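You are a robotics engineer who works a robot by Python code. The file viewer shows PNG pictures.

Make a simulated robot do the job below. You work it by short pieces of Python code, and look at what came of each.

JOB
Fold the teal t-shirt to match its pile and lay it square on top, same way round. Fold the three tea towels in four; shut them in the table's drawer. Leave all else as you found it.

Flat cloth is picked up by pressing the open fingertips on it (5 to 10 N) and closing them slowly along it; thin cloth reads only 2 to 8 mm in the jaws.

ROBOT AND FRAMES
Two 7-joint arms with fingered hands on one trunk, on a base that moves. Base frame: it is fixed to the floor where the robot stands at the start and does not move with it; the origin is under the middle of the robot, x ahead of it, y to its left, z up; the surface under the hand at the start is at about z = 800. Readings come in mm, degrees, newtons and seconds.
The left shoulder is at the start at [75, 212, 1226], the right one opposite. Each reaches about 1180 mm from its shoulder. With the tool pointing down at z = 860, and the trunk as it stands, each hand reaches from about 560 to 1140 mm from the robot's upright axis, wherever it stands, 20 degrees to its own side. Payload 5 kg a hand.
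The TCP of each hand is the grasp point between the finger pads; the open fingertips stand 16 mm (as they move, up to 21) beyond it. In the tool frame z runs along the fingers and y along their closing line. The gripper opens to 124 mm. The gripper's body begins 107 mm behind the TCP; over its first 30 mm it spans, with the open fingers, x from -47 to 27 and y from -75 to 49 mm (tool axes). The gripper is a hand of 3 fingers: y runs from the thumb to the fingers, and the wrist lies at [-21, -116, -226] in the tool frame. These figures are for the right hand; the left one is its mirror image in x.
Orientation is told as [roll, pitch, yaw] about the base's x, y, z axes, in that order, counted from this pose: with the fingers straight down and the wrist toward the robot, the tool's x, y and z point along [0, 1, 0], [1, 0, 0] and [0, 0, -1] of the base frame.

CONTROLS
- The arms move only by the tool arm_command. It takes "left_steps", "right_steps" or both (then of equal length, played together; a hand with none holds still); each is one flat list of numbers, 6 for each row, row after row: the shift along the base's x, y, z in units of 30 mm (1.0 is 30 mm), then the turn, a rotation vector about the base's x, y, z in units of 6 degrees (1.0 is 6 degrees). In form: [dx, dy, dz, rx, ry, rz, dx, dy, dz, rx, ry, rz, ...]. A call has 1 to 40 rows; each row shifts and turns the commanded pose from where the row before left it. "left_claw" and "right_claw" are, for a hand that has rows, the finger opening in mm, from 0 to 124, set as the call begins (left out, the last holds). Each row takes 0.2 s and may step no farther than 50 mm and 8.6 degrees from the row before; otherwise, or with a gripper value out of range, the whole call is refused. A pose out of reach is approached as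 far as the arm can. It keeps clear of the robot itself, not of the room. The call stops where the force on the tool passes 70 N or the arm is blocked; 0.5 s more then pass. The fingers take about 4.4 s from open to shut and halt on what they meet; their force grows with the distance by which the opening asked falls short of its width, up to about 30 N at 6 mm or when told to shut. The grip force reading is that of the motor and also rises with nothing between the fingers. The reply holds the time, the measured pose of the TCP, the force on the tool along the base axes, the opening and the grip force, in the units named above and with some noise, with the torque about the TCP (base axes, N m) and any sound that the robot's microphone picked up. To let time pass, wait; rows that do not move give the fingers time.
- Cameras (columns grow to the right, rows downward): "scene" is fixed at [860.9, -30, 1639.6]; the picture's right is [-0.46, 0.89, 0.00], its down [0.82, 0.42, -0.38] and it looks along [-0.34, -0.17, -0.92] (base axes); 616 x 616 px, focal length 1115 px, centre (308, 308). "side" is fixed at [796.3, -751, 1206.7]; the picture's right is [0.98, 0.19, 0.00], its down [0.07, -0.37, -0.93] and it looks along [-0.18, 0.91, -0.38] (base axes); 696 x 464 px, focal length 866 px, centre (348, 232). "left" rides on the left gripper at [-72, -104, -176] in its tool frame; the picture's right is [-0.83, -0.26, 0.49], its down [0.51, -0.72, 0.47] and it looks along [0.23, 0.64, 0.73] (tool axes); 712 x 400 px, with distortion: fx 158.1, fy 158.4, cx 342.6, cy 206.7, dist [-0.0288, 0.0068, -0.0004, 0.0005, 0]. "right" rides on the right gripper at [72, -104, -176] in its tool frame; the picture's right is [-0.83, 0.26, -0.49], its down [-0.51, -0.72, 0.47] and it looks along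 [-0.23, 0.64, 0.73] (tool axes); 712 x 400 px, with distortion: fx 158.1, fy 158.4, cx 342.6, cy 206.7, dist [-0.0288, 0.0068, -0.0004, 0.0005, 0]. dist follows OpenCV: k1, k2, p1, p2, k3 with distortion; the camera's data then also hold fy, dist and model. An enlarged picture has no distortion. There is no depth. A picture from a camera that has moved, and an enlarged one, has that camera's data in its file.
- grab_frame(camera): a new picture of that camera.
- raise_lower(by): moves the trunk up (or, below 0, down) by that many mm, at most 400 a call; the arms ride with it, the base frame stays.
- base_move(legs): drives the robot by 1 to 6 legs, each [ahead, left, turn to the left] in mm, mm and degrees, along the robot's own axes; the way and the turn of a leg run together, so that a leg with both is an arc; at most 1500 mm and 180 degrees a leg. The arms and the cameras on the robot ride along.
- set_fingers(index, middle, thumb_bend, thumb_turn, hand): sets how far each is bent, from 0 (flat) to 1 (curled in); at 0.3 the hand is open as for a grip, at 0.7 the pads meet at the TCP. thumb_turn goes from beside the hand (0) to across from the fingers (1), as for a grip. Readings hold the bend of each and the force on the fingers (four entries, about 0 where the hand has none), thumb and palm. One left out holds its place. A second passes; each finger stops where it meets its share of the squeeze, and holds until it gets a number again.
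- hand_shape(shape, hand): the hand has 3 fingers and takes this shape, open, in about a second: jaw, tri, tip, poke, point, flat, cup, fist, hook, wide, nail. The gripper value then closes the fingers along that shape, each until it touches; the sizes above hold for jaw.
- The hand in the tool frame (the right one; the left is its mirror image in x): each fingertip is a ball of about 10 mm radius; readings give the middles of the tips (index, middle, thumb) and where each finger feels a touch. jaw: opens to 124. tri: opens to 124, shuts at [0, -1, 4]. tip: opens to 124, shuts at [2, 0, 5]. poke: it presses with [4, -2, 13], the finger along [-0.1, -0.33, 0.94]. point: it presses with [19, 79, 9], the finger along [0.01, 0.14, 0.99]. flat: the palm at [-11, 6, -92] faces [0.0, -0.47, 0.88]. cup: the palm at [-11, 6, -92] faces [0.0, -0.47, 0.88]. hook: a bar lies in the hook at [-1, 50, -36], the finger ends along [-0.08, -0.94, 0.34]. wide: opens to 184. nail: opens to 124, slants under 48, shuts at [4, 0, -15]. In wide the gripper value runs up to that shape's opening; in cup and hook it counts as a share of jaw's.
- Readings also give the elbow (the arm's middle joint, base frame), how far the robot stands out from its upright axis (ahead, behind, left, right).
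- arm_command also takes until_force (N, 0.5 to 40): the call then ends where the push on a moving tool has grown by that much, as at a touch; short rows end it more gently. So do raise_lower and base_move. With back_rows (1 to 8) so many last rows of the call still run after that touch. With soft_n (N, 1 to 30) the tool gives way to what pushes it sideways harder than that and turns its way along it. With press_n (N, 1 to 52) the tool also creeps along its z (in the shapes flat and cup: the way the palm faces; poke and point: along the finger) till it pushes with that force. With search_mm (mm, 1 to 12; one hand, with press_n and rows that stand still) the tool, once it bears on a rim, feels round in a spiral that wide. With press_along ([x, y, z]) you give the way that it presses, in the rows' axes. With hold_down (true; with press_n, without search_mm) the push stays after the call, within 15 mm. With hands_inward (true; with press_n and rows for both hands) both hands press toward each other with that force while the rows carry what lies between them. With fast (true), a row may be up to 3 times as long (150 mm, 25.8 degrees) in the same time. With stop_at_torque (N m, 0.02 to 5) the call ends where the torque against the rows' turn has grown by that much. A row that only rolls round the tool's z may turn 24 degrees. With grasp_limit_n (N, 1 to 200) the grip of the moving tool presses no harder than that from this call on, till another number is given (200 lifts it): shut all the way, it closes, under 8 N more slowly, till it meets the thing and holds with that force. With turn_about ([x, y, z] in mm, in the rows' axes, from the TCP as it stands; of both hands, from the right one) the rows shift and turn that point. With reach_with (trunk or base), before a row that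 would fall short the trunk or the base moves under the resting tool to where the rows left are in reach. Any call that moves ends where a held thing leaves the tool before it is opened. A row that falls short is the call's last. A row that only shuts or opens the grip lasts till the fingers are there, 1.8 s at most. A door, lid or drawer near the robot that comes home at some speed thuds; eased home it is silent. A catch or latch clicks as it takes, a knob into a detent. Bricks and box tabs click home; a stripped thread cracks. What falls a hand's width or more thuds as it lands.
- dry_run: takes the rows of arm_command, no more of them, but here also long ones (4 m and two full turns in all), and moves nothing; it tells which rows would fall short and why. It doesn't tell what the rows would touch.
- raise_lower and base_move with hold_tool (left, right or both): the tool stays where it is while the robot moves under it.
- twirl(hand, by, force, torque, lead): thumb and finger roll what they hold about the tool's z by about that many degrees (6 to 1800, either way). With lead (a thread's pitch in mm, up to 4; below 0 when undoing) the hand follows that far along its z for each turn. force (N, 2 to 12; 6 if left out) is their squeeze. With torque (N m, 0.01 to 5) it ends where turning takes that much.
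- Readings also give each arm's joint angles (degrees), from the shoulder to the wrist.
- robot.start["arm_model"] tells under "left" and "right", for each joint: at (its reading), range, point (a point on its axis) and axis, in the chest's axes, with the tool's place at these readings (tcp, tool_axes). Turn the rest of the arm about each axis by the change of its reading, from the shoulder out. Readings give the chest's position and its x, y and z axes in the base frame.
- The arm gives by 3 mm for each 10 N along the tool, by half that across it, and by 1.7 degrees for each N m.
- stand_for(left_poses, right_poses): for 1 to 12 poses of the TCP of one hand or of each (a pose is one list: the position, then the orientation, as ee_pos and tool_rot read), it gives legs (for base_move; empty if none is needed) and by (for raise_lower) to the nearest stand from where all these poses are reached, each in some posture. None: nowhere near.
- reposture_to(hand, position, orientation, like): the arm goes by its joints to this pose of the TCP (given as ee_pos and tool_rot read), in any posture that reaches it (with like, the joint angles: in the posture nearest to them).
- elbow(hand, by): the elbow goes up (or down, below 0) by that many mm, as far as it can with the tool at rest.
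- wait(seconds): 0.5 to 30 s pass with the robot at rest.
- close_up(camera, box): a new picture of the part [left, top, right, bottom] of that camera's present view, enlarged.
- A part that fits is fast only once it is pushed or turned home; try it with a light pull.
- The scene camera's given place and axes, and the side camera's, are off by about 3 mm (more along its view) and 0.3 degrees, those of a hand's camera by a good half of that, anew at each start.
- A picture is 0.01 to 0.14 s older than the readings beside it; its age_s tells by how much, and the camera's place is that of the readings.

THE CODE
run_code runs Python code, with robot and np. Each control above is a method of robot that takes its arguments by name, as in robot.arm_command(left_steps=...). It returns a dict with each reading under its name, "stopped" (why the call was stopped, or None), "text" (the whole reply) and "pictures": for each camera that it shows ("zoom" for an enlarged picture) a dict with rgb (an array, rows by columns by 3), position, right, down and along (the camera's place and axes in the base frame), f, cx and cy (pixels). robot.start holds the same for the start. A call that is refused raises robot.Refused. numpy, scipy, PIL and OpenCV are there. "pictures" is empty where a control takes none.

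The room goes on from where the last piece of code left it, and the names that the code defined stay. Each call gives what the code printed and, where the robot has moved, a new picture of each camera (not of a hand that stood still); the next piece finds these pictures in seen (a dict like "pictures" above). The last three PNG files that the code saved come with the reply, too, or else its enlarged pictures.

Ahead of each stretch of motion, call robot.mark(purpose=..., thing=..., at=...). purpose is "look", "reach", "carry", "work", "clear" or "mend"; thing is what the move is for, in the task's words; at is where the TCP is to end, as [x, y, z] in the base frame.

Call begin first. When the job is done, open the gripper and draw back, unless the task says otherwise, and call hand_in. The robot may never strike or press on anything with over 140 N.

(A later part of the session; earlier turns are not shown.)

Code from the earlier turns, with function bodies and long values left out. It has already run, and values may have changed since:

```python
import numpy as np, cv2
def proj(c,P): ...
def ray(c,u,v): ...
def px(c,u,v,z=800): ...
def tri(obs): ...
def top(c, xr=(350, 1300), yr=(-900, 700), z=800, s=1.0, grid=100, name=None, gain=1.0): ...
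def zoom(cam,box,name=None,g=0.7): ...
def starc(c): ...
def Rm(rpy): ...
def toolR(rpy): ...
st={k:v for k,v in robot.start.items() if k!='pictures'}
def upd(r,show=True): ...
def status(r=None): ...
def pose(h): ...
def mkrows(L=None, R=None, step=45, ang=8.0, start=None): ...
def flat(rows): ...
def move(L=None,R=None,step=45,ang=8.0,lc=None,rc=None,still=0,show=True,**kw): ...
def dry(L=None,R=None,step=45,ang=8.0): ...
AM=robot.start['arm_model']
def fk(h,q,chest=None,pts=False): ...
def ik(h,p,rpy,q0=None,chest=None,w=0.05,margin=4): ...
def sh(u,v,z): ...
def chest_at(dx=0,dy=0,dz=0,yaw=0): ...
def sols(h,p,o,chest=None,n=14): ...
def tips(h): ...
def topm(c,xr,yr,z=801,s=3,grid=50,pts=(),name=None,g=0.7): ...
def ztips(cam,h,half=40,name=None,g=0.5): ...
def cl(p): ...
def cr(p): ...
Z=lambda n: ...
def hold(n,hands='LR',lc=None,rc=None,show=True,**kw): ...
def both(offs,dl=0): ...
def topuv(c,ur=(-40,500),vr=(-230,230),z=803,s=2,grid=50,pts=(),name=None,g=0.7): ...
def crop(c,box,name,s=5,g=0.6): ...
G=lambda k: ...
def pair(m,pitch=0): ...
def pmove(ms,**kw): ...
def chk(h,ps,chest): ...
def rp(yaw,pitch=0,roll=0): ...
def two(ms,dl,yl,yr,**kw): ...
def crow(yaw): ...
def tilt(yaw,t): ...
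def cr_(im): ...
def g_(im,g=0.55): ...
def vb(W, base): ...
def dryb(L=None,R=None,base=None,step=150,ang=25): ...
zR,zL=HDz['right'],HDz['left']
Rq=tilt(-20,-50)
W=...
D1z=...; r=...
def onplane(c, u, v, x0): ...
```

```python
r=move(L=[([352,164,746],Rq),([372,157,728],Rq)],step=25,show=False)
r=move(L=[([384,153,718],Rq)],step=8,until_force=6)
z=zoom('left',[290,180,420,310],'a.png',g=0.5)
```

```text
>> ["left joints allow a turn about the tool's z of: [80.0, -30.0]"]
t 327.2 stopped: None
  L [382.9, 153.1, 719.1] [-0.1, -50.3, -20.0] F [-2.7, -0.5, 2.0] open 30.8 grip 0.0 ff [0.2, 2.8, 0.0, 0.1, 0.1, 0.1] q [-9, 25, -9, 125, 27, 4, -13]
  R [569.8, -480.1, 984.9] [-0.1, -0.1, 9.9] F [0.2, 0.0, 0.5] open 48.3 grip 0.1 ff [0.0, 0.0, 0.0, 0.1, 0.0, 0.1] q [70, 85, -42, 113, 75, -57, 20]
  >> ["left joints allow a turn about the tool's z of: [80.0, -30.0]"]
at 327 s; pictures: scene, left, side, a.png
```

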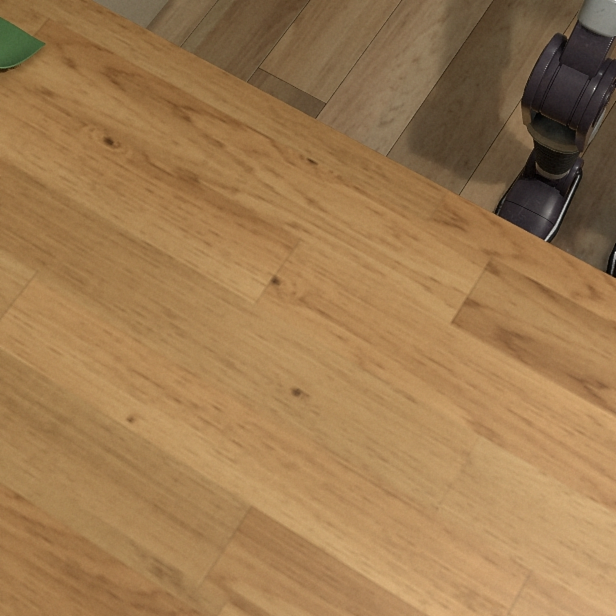

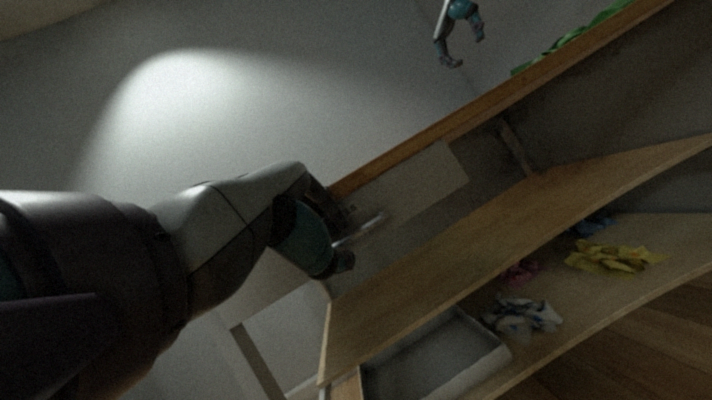

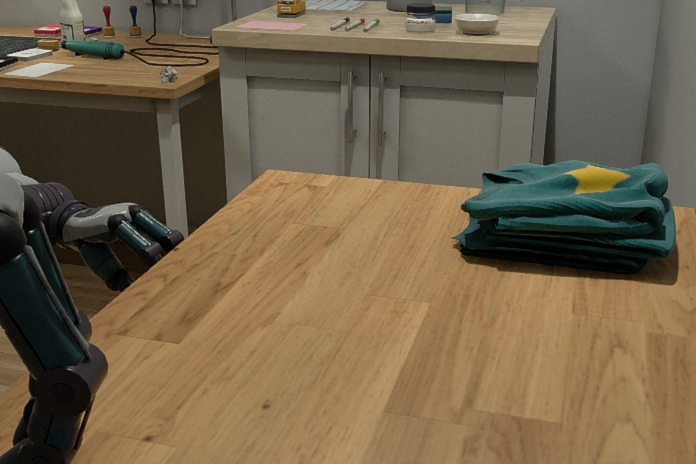

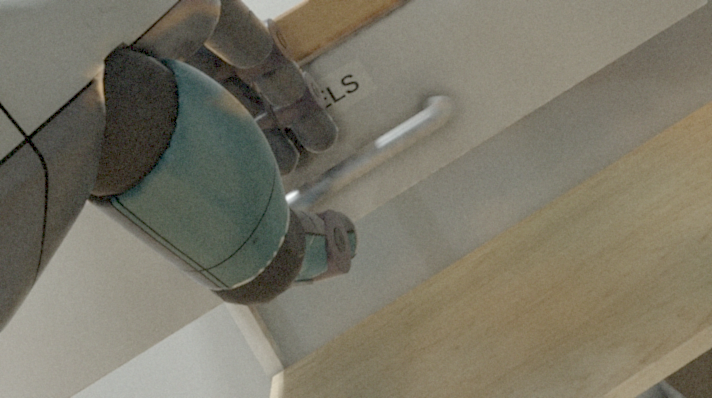

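```python
hold(6,'L',lc=0)
robot.mark(purpose="work",thing="table's drawer, pulling it open",at=[110,175,719])
p0=np.array(pose('left')[0]); dD=np.array([-0.997,0.078,0])
r=move(L=[(p0+dD*20,None),(p0+dD*150,None)],step=[10,22],soft_n=8)
```

```text
t 329.7 stopped: None
  L [384.2, 153.2, 717.1] [-0.5, -50.1, -19.7] F [1.1, 1.3, 1.3] open 5.1 grip 29.6 ff [19.3, 6.4, 0.0, 0.0, 26.0, 0.1] q [-9, 24, -9, 125, 27, 3, -13]
  R [570.4, -480.1, 984.6] [-0.1, -0.1, 9.8] F [0.2, -0.1, 0.5] open 48.3 grip 0.1 ff [0.0, 0.0, 0.0, 0.0, 0.0, 0.1] q [70, 85, -42, 113, 75, -57, 20]
t 332.0 stopped: None
  L [235.1, 166.6, 717.9] [-0.3, -50.2, -19.6] F [2.6, 5.9, 1.3] open 4.9 grip 30.2 ff [20.0, 6.8, 0.1, 0.0, 26.1, 0.1] q [-29, 28, -8, 130, 23, 19, -14]
  R [570.4, -479.8, 984.6] [-0.1, -0.1, 9.8] F [0.0, 0.0, 0.4] open 48.3 grip 0.0 ff [0.1, 0.0, 0.0, 0.1, 0.0, 0.0] q [70, 85, -42, 113, 75, -57, 20]
  >> ["left joints allow a turn about the tool's z of: [90.0, -40.0]"]
at 332 s; pictures: scene, left, side
```

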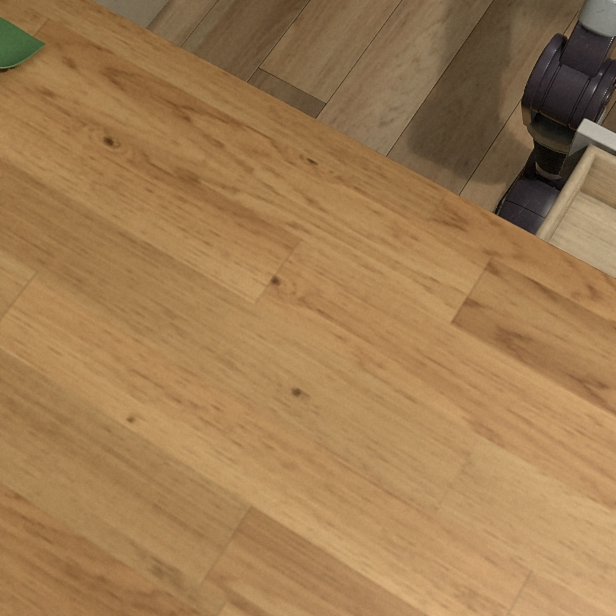

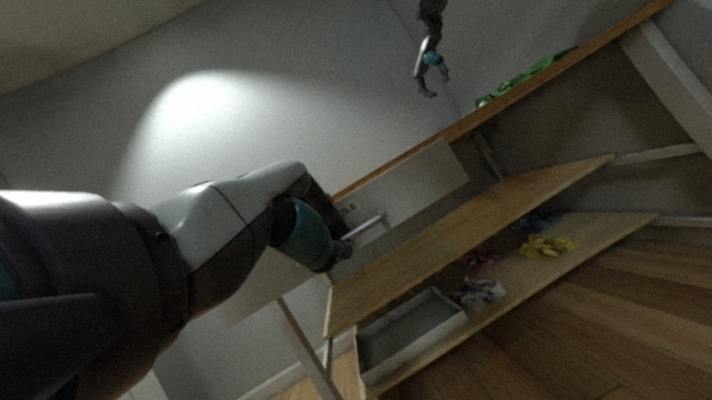

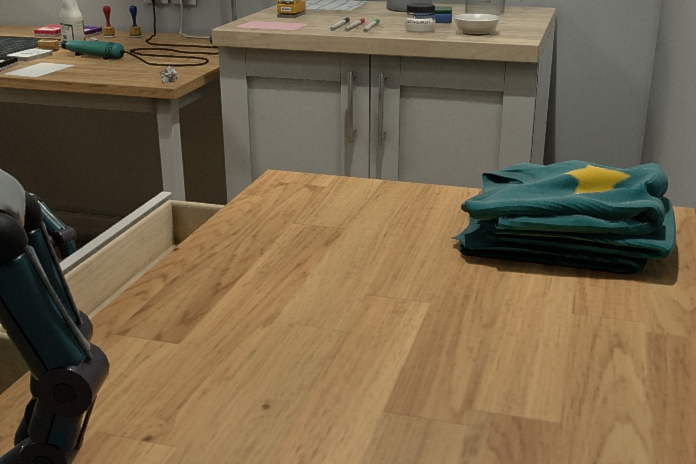

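```python
p1=np.array(pose('left')[0]); dD=np.array([-0.994,0.108,0])
r=move(L=[(p1+dD*140,None)],step=15,soft_n=8,until_force=12)
print(st['left_elbow'])
```

```text
t 338.0 stopped: None
  L [97.2, 179.6, 718.4] [-0.3, -50.1, -19.7] F [4.2, -2.3, 1.2] open 4.9 grip 29.9 ff [20.2, 7.1, 0.0, 0.1, 25.1, 0.0] q [-46, 30, -8, 128, 19, 37, -14]
  R [570.4, -480.6, 984.3] [-0.1, -0.1, 9.8] F [0.0, 0.0, 0.4] open 48.3 grip 0.0 ff [0.0, 0.0, 0.1, 0.0, 0.1, 0.1] q [70, 85, -42, 113, 75, -57, 20]
  >> ["left joints allow a turn about the tool's z of: [100.0, -60.0]"]
[-404.9, 449.0, 1078.0]
at 338 s; pictures: scene, left, side
```

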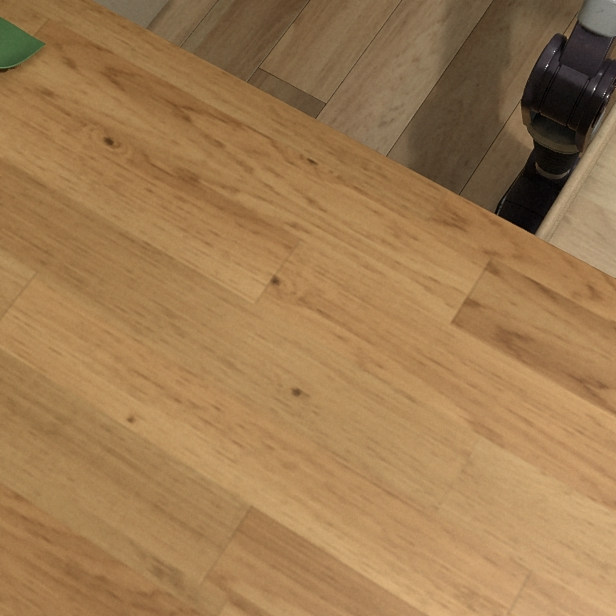

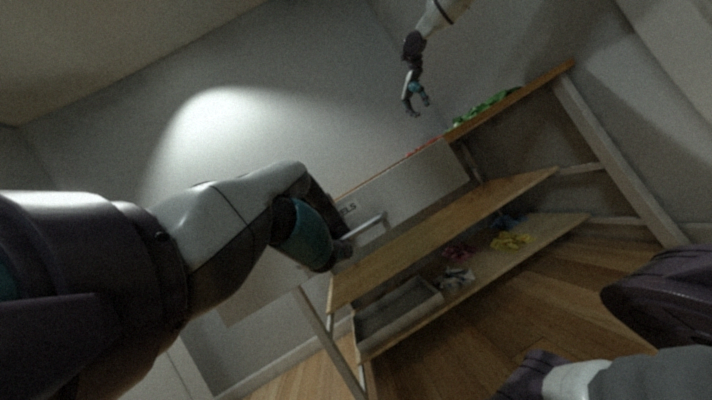

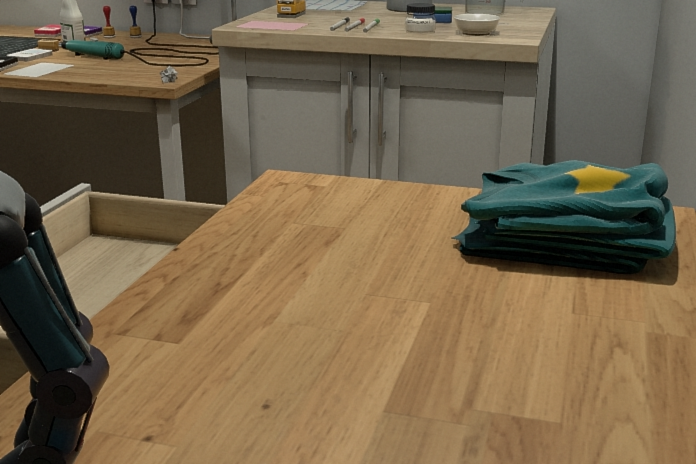

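```python
p=np.array(pose('left')[0]); print(p)
WL=[(p+[-26,10,22],Rq),([70,192,795],tilt(-42,-55)),([230,150,835],tilt(-65,-55)),([400,-60,900],tilt(-78,-30)),([440,-400,950],[0,0,-82])]
r=dryb(L=WL,step=45,ang=8)
if 'every row' in r['text']:
    robot.mark(purpose="clear",thing="table's drawer",at=[70,192,795])
    r=move(L=[(p+[-1,0,0],None)],lc=30,still=3,show=False)
    r=move(L=WL[:2],step=25,show=False)
    robot.mark(purpose="reach",thing="green tea towel",at=[440,-540,815])
    r=move(L=WL[2:],lc=38)
    zl=zoom('left',[300,80,520,300],'a.png',g=0.6)
```

```text
[ 97.2 179.6 718.4]
23 ['every row is in reach']
  >> ["left joints allow a turn about the tool's z of: [100.0, -60.0]"]
  >> ["left joints allow a turn about the tool's z of: [80.0, -80.0]"]
t 349.1 stopped: None
  L [440.9, -400.4, 948.7] [0.3, -0.2, -81.9] F [-0.2, -0.1, 0.4] open 35.1 grip 0.1 ff [0.1, 0.0, 0.1, 0.0, 0.0, 0.0] q [134, -6, -111, 95, 90, -31, 23]
  R [569.8, -480.1, 984.8] [-0.1, -0.1, 9.8] F [-0.1, 0.1, 0.5] open 48.3 grip 0.1 ff [0.0, 0.0, 0.0, 0.1, 0.0, 0.0] q [70, 85, -41, 113, 75, -57, 20]
  >> ["left joints allow a turn about the tool's z of: [100.0, -110.0]"]
at 349 s; pictures: scene, left, side, a.png
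```

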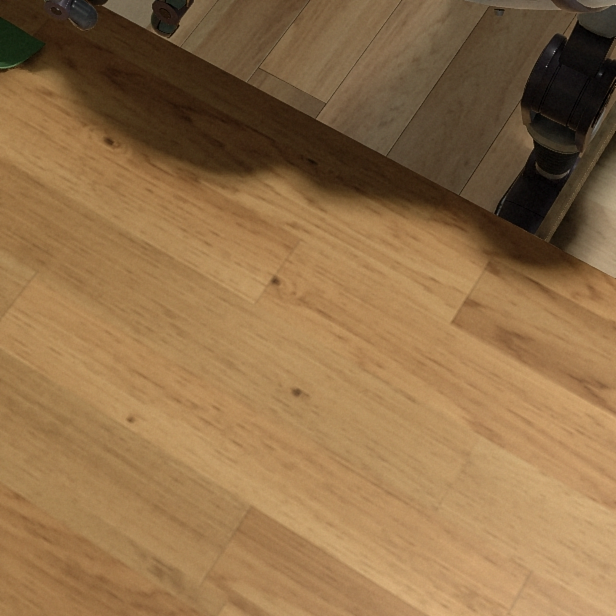

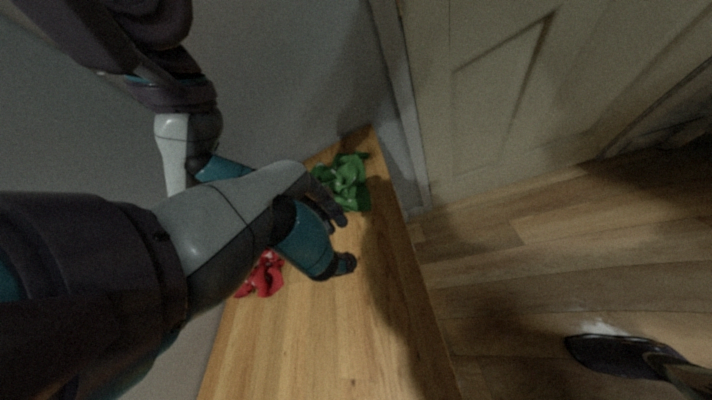

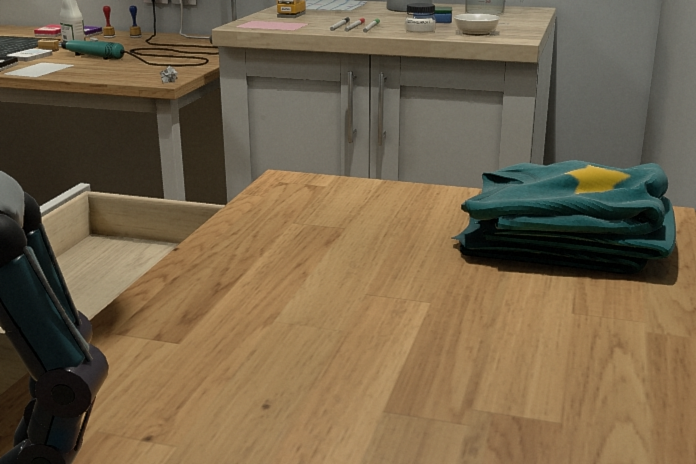

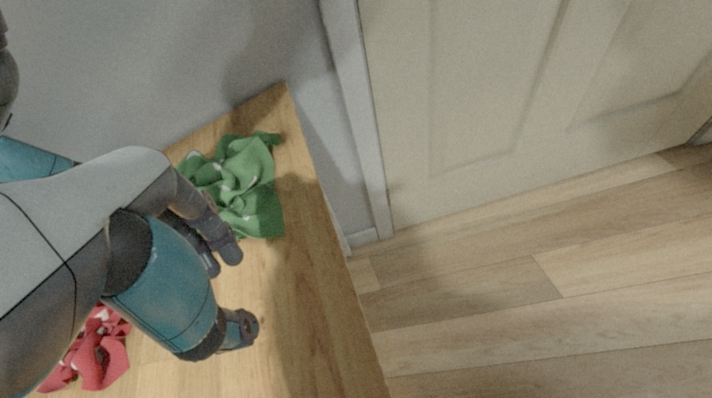

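```python
robot.mark(purpose="reach",thing="green tea towel",at=[625,-550,822])
r=move(R=[([645,-590,945],[0,0,50])],rc=38)
GR=G('right'); zr=zoom('right',[250,180,470,400],'a.png',g=0.55)
topm(zr,(380,700),(-800,-480),z=815,s=3,name='b.png',g=0.55);
print(AM['left']['range'], st['right_elbow'])
```

```text
t 350.8 stopped: None
  L [440.6, -400.3, 948.9] [0.3, -0.2, -81.9] F [0.1, -0.3, 0.6] open 35.1 grip 0.1 ff [0.0, 0.1, 0.0, 0.0, 0.0, 0.0] q [134, -6, -111, 95, 90, -31, 23]
  R [645.1, -589.4, 944.8] [-0.1, -0.1, 50.1] F [-0.2, -0.3, 0.7] open 38.3 grip 0.3 ff [0.0, 0.1, 0.0, 0.1, 0.1, 0.0] q [77, 69, -39, 75, 103, -74, -53]
  >> ["right joints allow a turn about the tool's z of: [210.0, -120.0]"]
[[-66.0, 170.0], [-23.0, 147.0], [-147.0, 147.0], [2.0, 144.0], [-164.0, 164.0], [-115.0, 115.0], [-172.0, 172.0]] [148.9, -650.1, 1121.0]
at 351 s; pictures: scene, right, side, a.png, b.png
```

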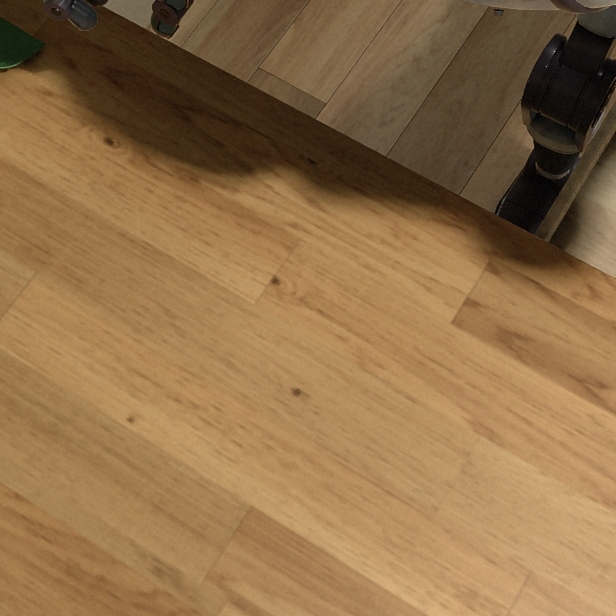

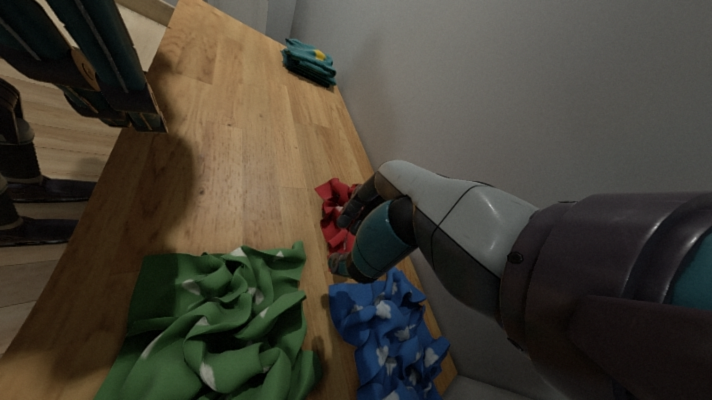

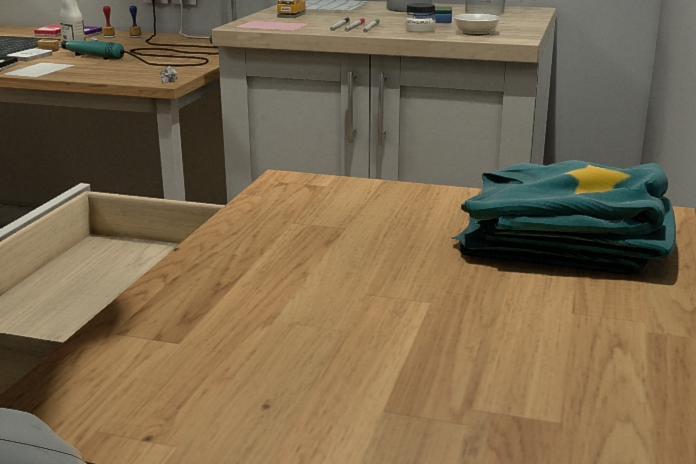

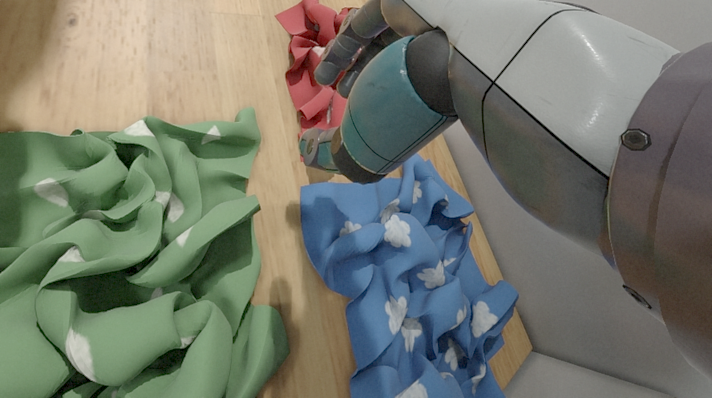

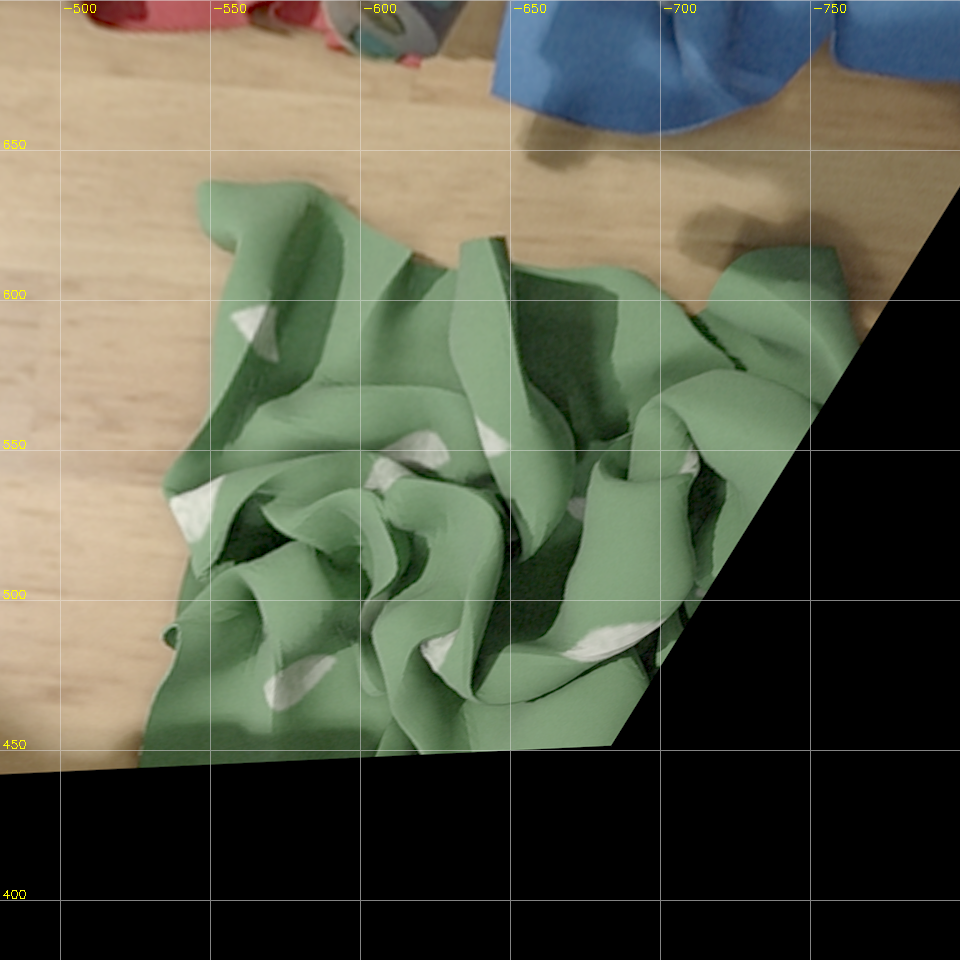

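```python
z1=zoom('right',[255,222,335,282],'a.png',g=0.55)
z2=zoom('right',[120,225,230,335],'b.png',g=0.5)
z3=zoom('left',[325,165,395,230],'c.png',g=0.5)
```

```text
at 351 s; pictures: a.png, b.png, c.png
```

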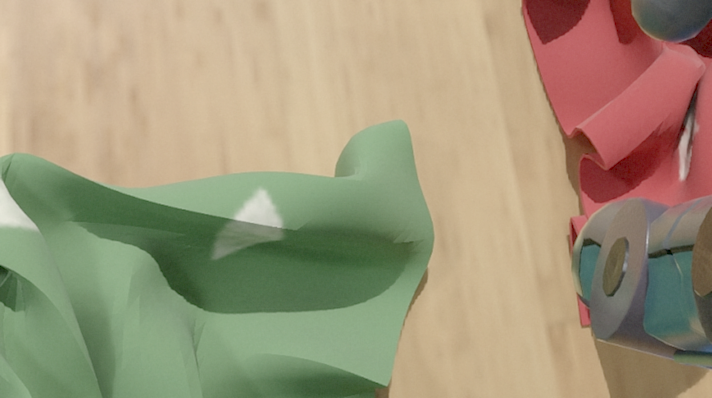

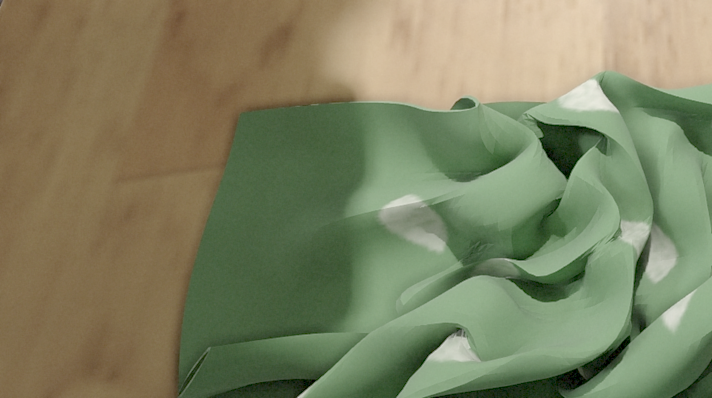

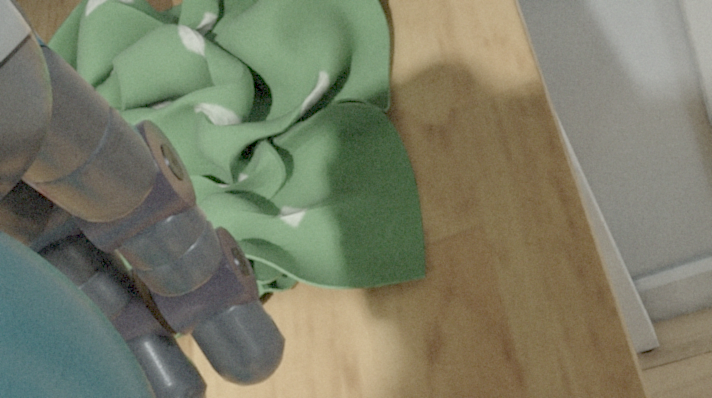

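```python
print('C1 left',px(z3,426,276,803),'edge',px(z3,380,286,808),px(z3,330,287,815),'near edge',px(z3,420,200,803),px(z3,408,155,806))
print('C1 right',px(z2,241,113,803), tri([(z3,426,276),(z2,241,113)]))
print('C2',px(z1,402,122,815),px(z1,340,160,812),px(z1,433,245,822))
print('table edge',px(z3,520,10,800),px(z3,640,380,800))
WL=[([445,-560,870],[0,0,-85]),([445,-560,815],[0,0,-85]),([430,-480,1000],[0,0,-85]),([420,-250,1150],[0,0,-85]),([400,100,900],[0,0,-85]),([380,-140,1000],[0,0,-85]),([365,-370,820],[0,0,-85])]
WR=[([622,-553,870],[0,0,68]),([622,-553,821],[0,0,68]),([700,-480,1000],[0,0,68]),([780,-280,1150],[0,0,68]),([780,70,900],[0,0,75]),([760,-170,1000],[0,0,70]),([745,-400,825],[0,0,68])]
dryb(WL,WR,step=70,ang=10);
```

```text
C1 left [ 422. -523.  803.] edge [ 440.1 -524.1  808. ] [ 458.6 -528.7  815. ] near edge [ 414.7 -559.6  803. ] [ 413.  -582.6  806. ]
C1 right [ 423.6 -521.   803. ] (array([ 422.8, -521.8,  803.9]), [1.2, 1.2])
C2 [ 638.8 -546.8  815. ] [ 618.9 -553.4  812. ] [ 636.1 -585.8  822. ]
table edge [ 345.8 -636.8  800. ] [ 363.4 -451.4  800. ]
27 ['every row is in reach']
at 351 s; pictures: scene, side
```

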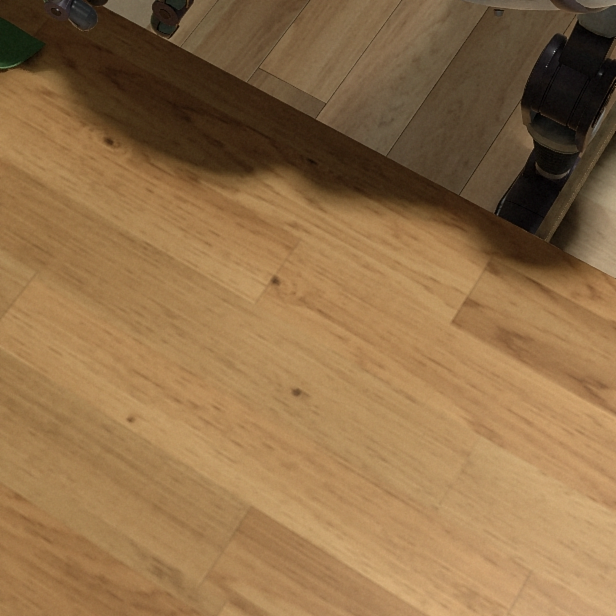

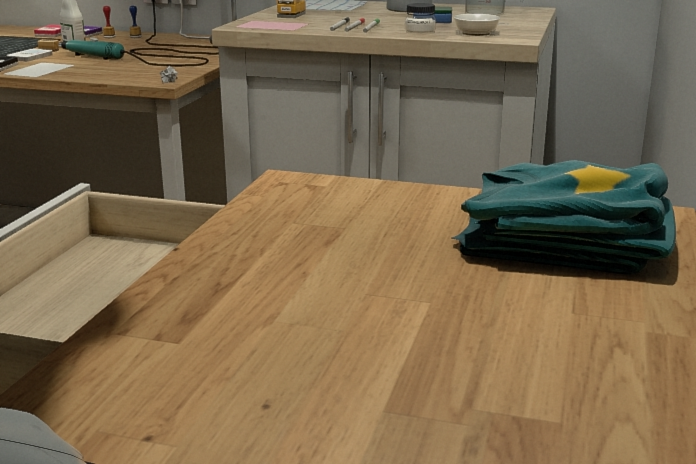

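```python
robot.mark(purpose="reach",thing="green tea towel's two left corners",at=[436,-558,816])
r=move(L=[([436,-545,880],[0,0,-92]),([436,-558,850],[0,0,-92]),([436,-558,823],[0,0,-92])],R=[([626,-556,885],[0,0,70]),([624,-553,855],[0,0,72]),([624,-553,828],[0,0,72])],lc=37,rc=32,step=[40,20,14],show=False)
hold(4,press_n=6)
z1=zoom('right',[280,190,400,300],'a.png',g=0.5)
z3=zoom('left',[290,180,420,310],'b.png',g=0.5)
```

```text
>> ["left joints allow a turn about the tool's z of: [0.0, -40.0]", "right joints allow a turn about the tool's z of: [60.0, -110.0]"]
t 354.7 stopped: None
  L [435.8, -557.4, 816.0] [-0.3, -0.1, -91.9] F [-0.3, -0.4, 1.2] open 35.9 grip 0.0 ff [0.0, 0.0, 0.0, 0.0, 0.1, 0.0] q [100, -23, -93, 61, 79, -49, -10]
  R [623.8, -553.2, 819.6] [0.2, 0.2, 71.8] F [0.1, -0.2, 1.9] open 32.7 grip 0.0 ff [0.8, 0.0, 0.0, 0.0, 0.0, 0.0] q [71, 63, -41, 70, 106, -79, -77]
at 355 s; pictures: scene, right, left, side, a.png, b.png
```

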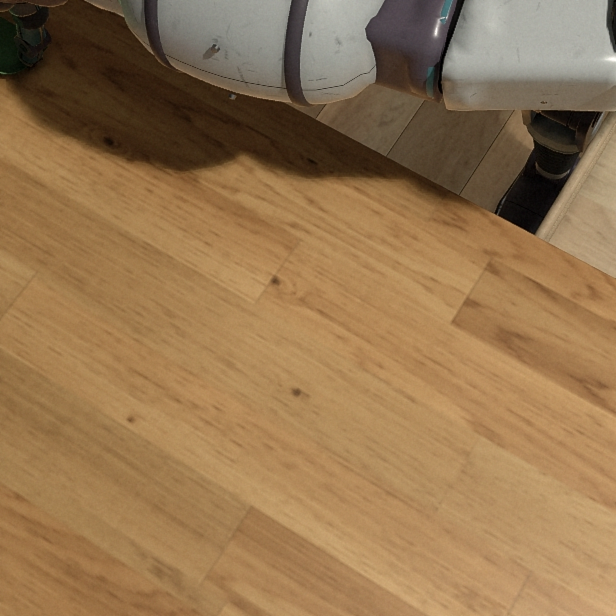

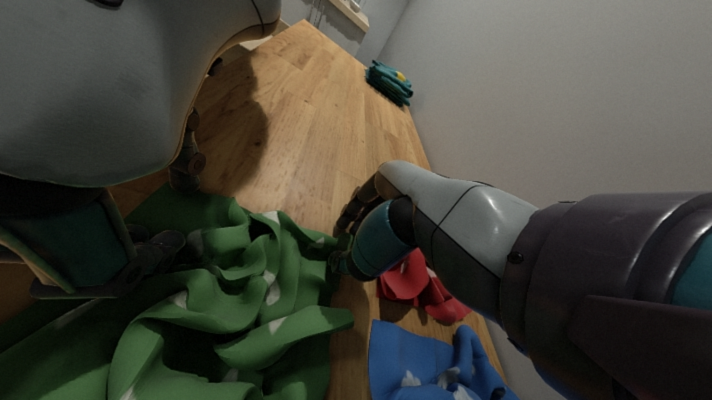

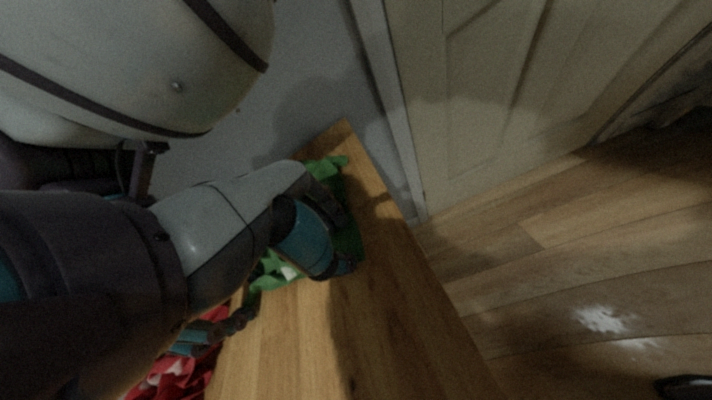

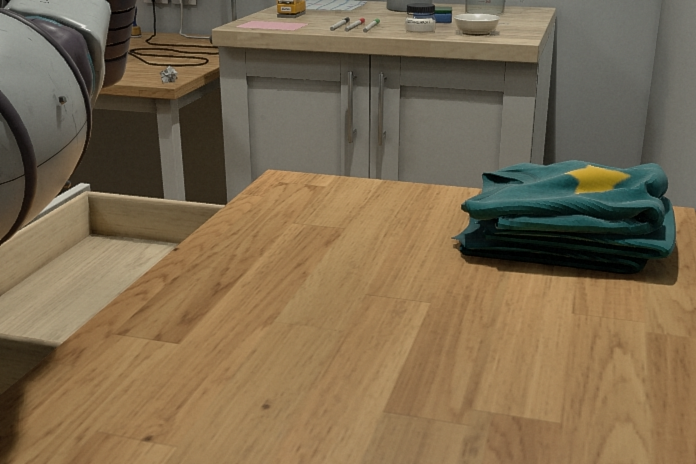

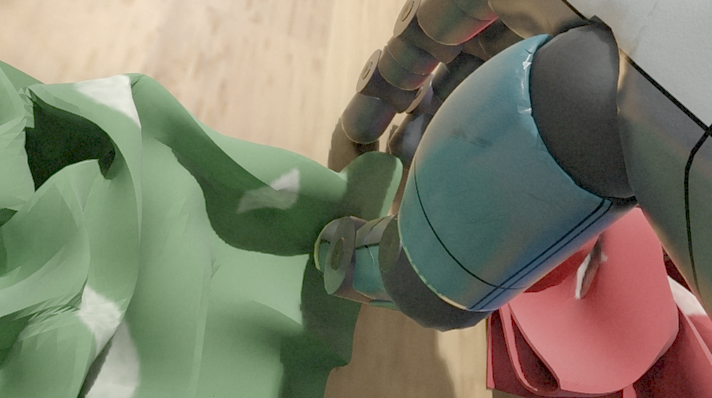

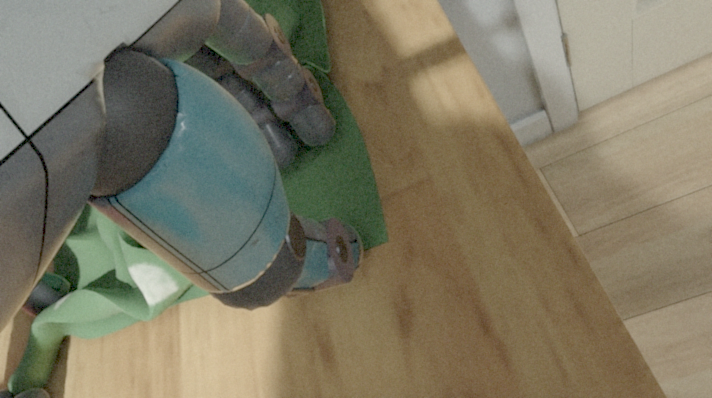

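```python
hold(2,press_n=7,show=False)
hold(8,lc=0,rc=0,press_n=7)
robot.mark(purpose="work",thing="green tea towel, spreading it",at=[430,-450,950])
r=move(L=[([434,-545,860],[0,0,-90]),([430,-480,930],[0,0,-86])],R=[([630,-545,862],[0,0,72]),([680,-490,935],[0,0,72])],step=25)
z1=zoom('right',[130,120,420,400],'a.png',g=0.55)
z3=zoom('left',[220,110,460,380],'b.png',g=0.55)
```

```text
t 359.3 stopped: None
  L [435.1, -557.0, 816.2] [-0.3, 0.0, -91.9] F [-1.3, 0.0, 5.5] open 0.0 grip 30.2 ff [0.0, 0.0, 0.1, 0.0, 2.7, 0.0] q [99, -23, -93, 60, 79, -49, -10]
  R [623.5, -553.4, 820.0] [0.0, 0.4, 71.8] F [0.7, -1.3, 7.4] open 0.0 grip 30.3 ff [0.0, 0.0, 0.0, 0.1, 0.0, 0.0] q [71, 63, -41, 70, 105, -79, -77]
t 361.9 stopped: None
  L [430.9, -480.3, 926.7] [0.1, -0.1, -86.3] F [-0.5, -0.5, 0.5] open 0.0 grip 29.7 ff [0.0, 0.0, 0.1, 0.1, 0.0, 0.0] q [109, -12, -90, 82, 75, -54, 9]
  R [680.3, -490.4, 931.1] [0.2, -0.3, 71.8] F [-0.1, -0.2, 0.2] open 0.0 grip 30.3 ff [0.0, 0.0, 0.0, 0.1, 0.0, 0.0] q [83, 58, -42, 71, 101, -86, -66]
  >> ["left joints allow a turn about the tool's z of: [60.0, -80.0]", "right joints allow a turn about the tool's z of: [100.0, -110.0]"]
at 362 s; pictures: scene, right, left, side, a.png, b.png
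```

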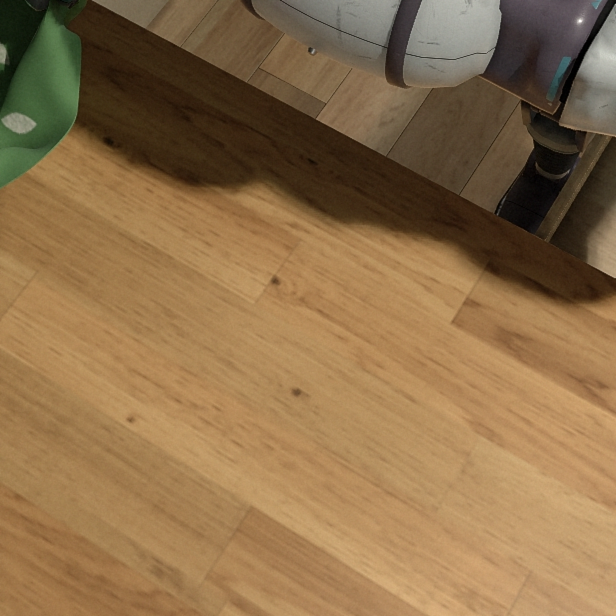

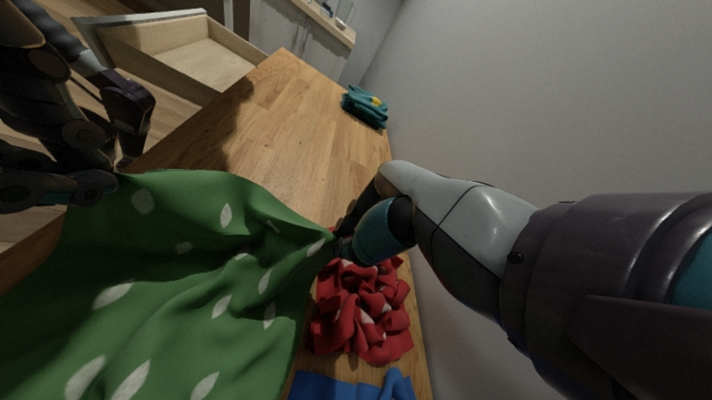

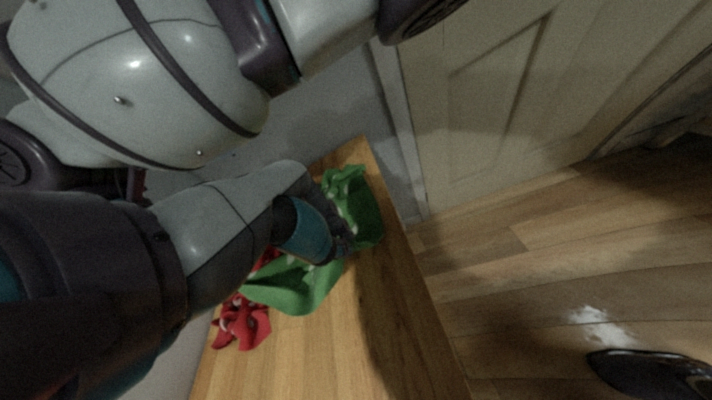

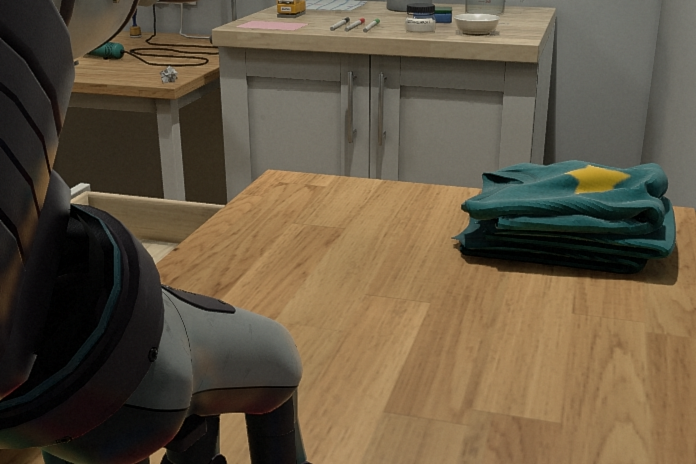

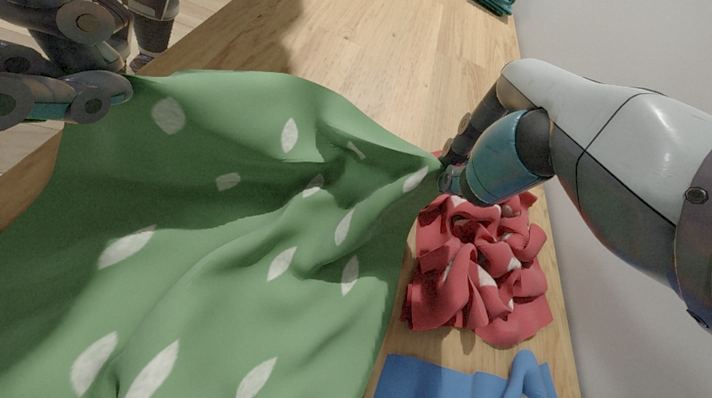

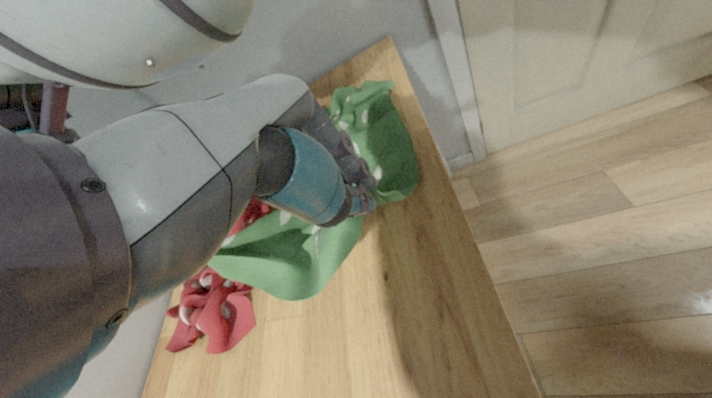

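```python
r=move(L=[([410,-260,1030],[0,0,-86])],R=[([700,-290,1030],[0,0,72])],step=35)
GR=G('right'); GL=G('left')
z3=zoom('left',[200,110,460,400],'b.png',g=0.55)
```

```text
t 364.7 stopped: None
  L [409.6, -259.7, 1030.1] [-0.2, 0.1, -85.8] F [-0.2, -0.4, 0.0] open 0.0 grip 30.1 ff [0.1, 0.0, 0.1, 0.1, 0.0, 0.0] q [115, 14, -83, 114, 81, -61, 15]
  R [699.6, -288.6, 1029.7] [0.1, -0.1, 72.4] F [-0.2, -0.2, 0.1] open 0.0 grip 30.0 ff [0.1, 0.0, 0.0, 0.1, 0.0, 0.0] q [92, 48, -45, 85, 96, -85, -43]
  >> ["left joints allow a turn about the tool's z of: [180.0, -170.0]", "right joints allow a turn about the tool's z of: [210.0, -130.0]"]
at 365 s; pictures: scene, right, left, side, b.png
```

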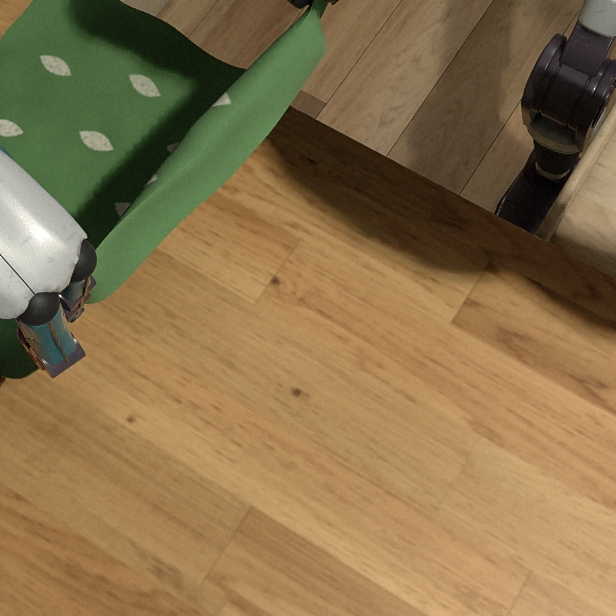

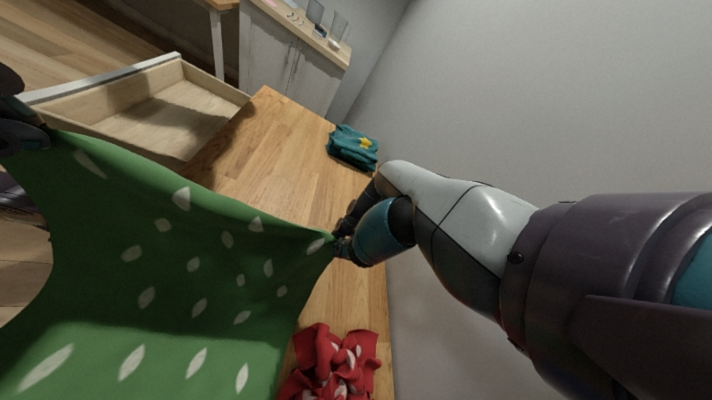

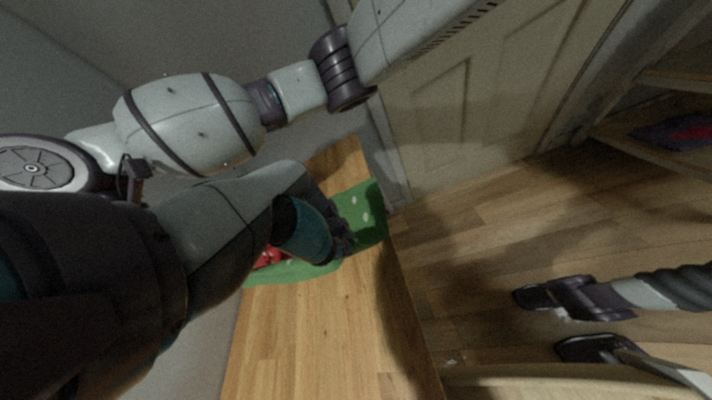

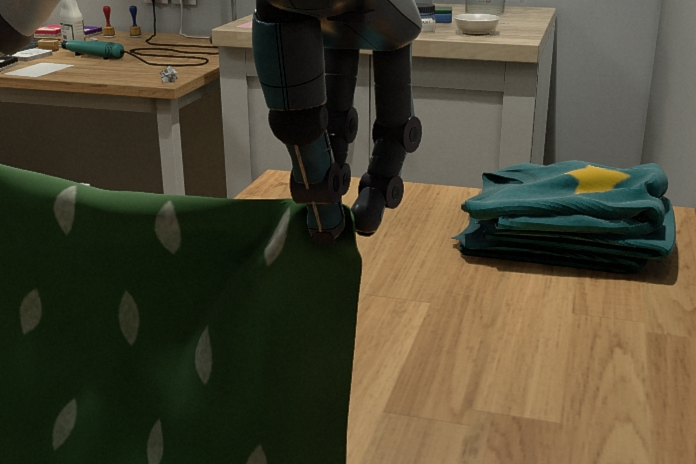

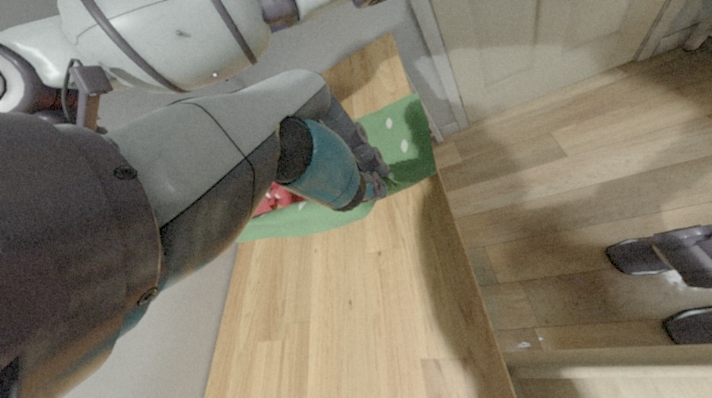

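```python
S=G('scene')
print('edge',[px(S,*uv,800) for uv in [(330,123),(500,215),(610,273)]])
print('trailing near',px(z3,418,94,802),px(z3,437,174,802))
r=move(L=[([402,-140,950],[0,0,-90]),([402,-30,875],[0,0,-93])],R=[([700,-168,953],[0,0,76]),([701,-58,880],[0,0,80])],step=35)
S=G('scene'); topm(S,(280,800),(-560,80),z=802,s=1.6,name='a.png');
```

```text
edge [array([ 389.3, -250.3,  800. ]), array([404.3, -82.3, 800. ]), array([412.2,  19.7, 800. ])]
trailing near [ 339.6 -544.1  802. ] [ 376.9 -329.4  802. ]
t 367.6 stopped: None
  L [401.8, -30.7, 875.3] [0.1, 0.3, -93.0] F [0.3, -0.5, 0.8] open 0.0 grip 30.1 ff [0.0, 0.1, 0.0, 0.0, 0.1, 0.1] q [103, 44, -90, 127, 82, -52, -13]
  R [701.0, -59.5, 880.7] [-0.5, 0.1, 79.6] F [-0.9, -0.4, 0.4] open 0.0 grip 30.3 ff [0.0, 0.1, 0.0, 0.0, 0.0, 0.0] q [86, 32, -54, 85, 83, -74, -39]
  >> ["left joints allow a turn about the tool's z of: [180.0, -150.0]", "right joints allow a turn about the tool's z of: [190.0, -140.0]"]
at 368 s; pictures: scene, right, left, side, a.png
```

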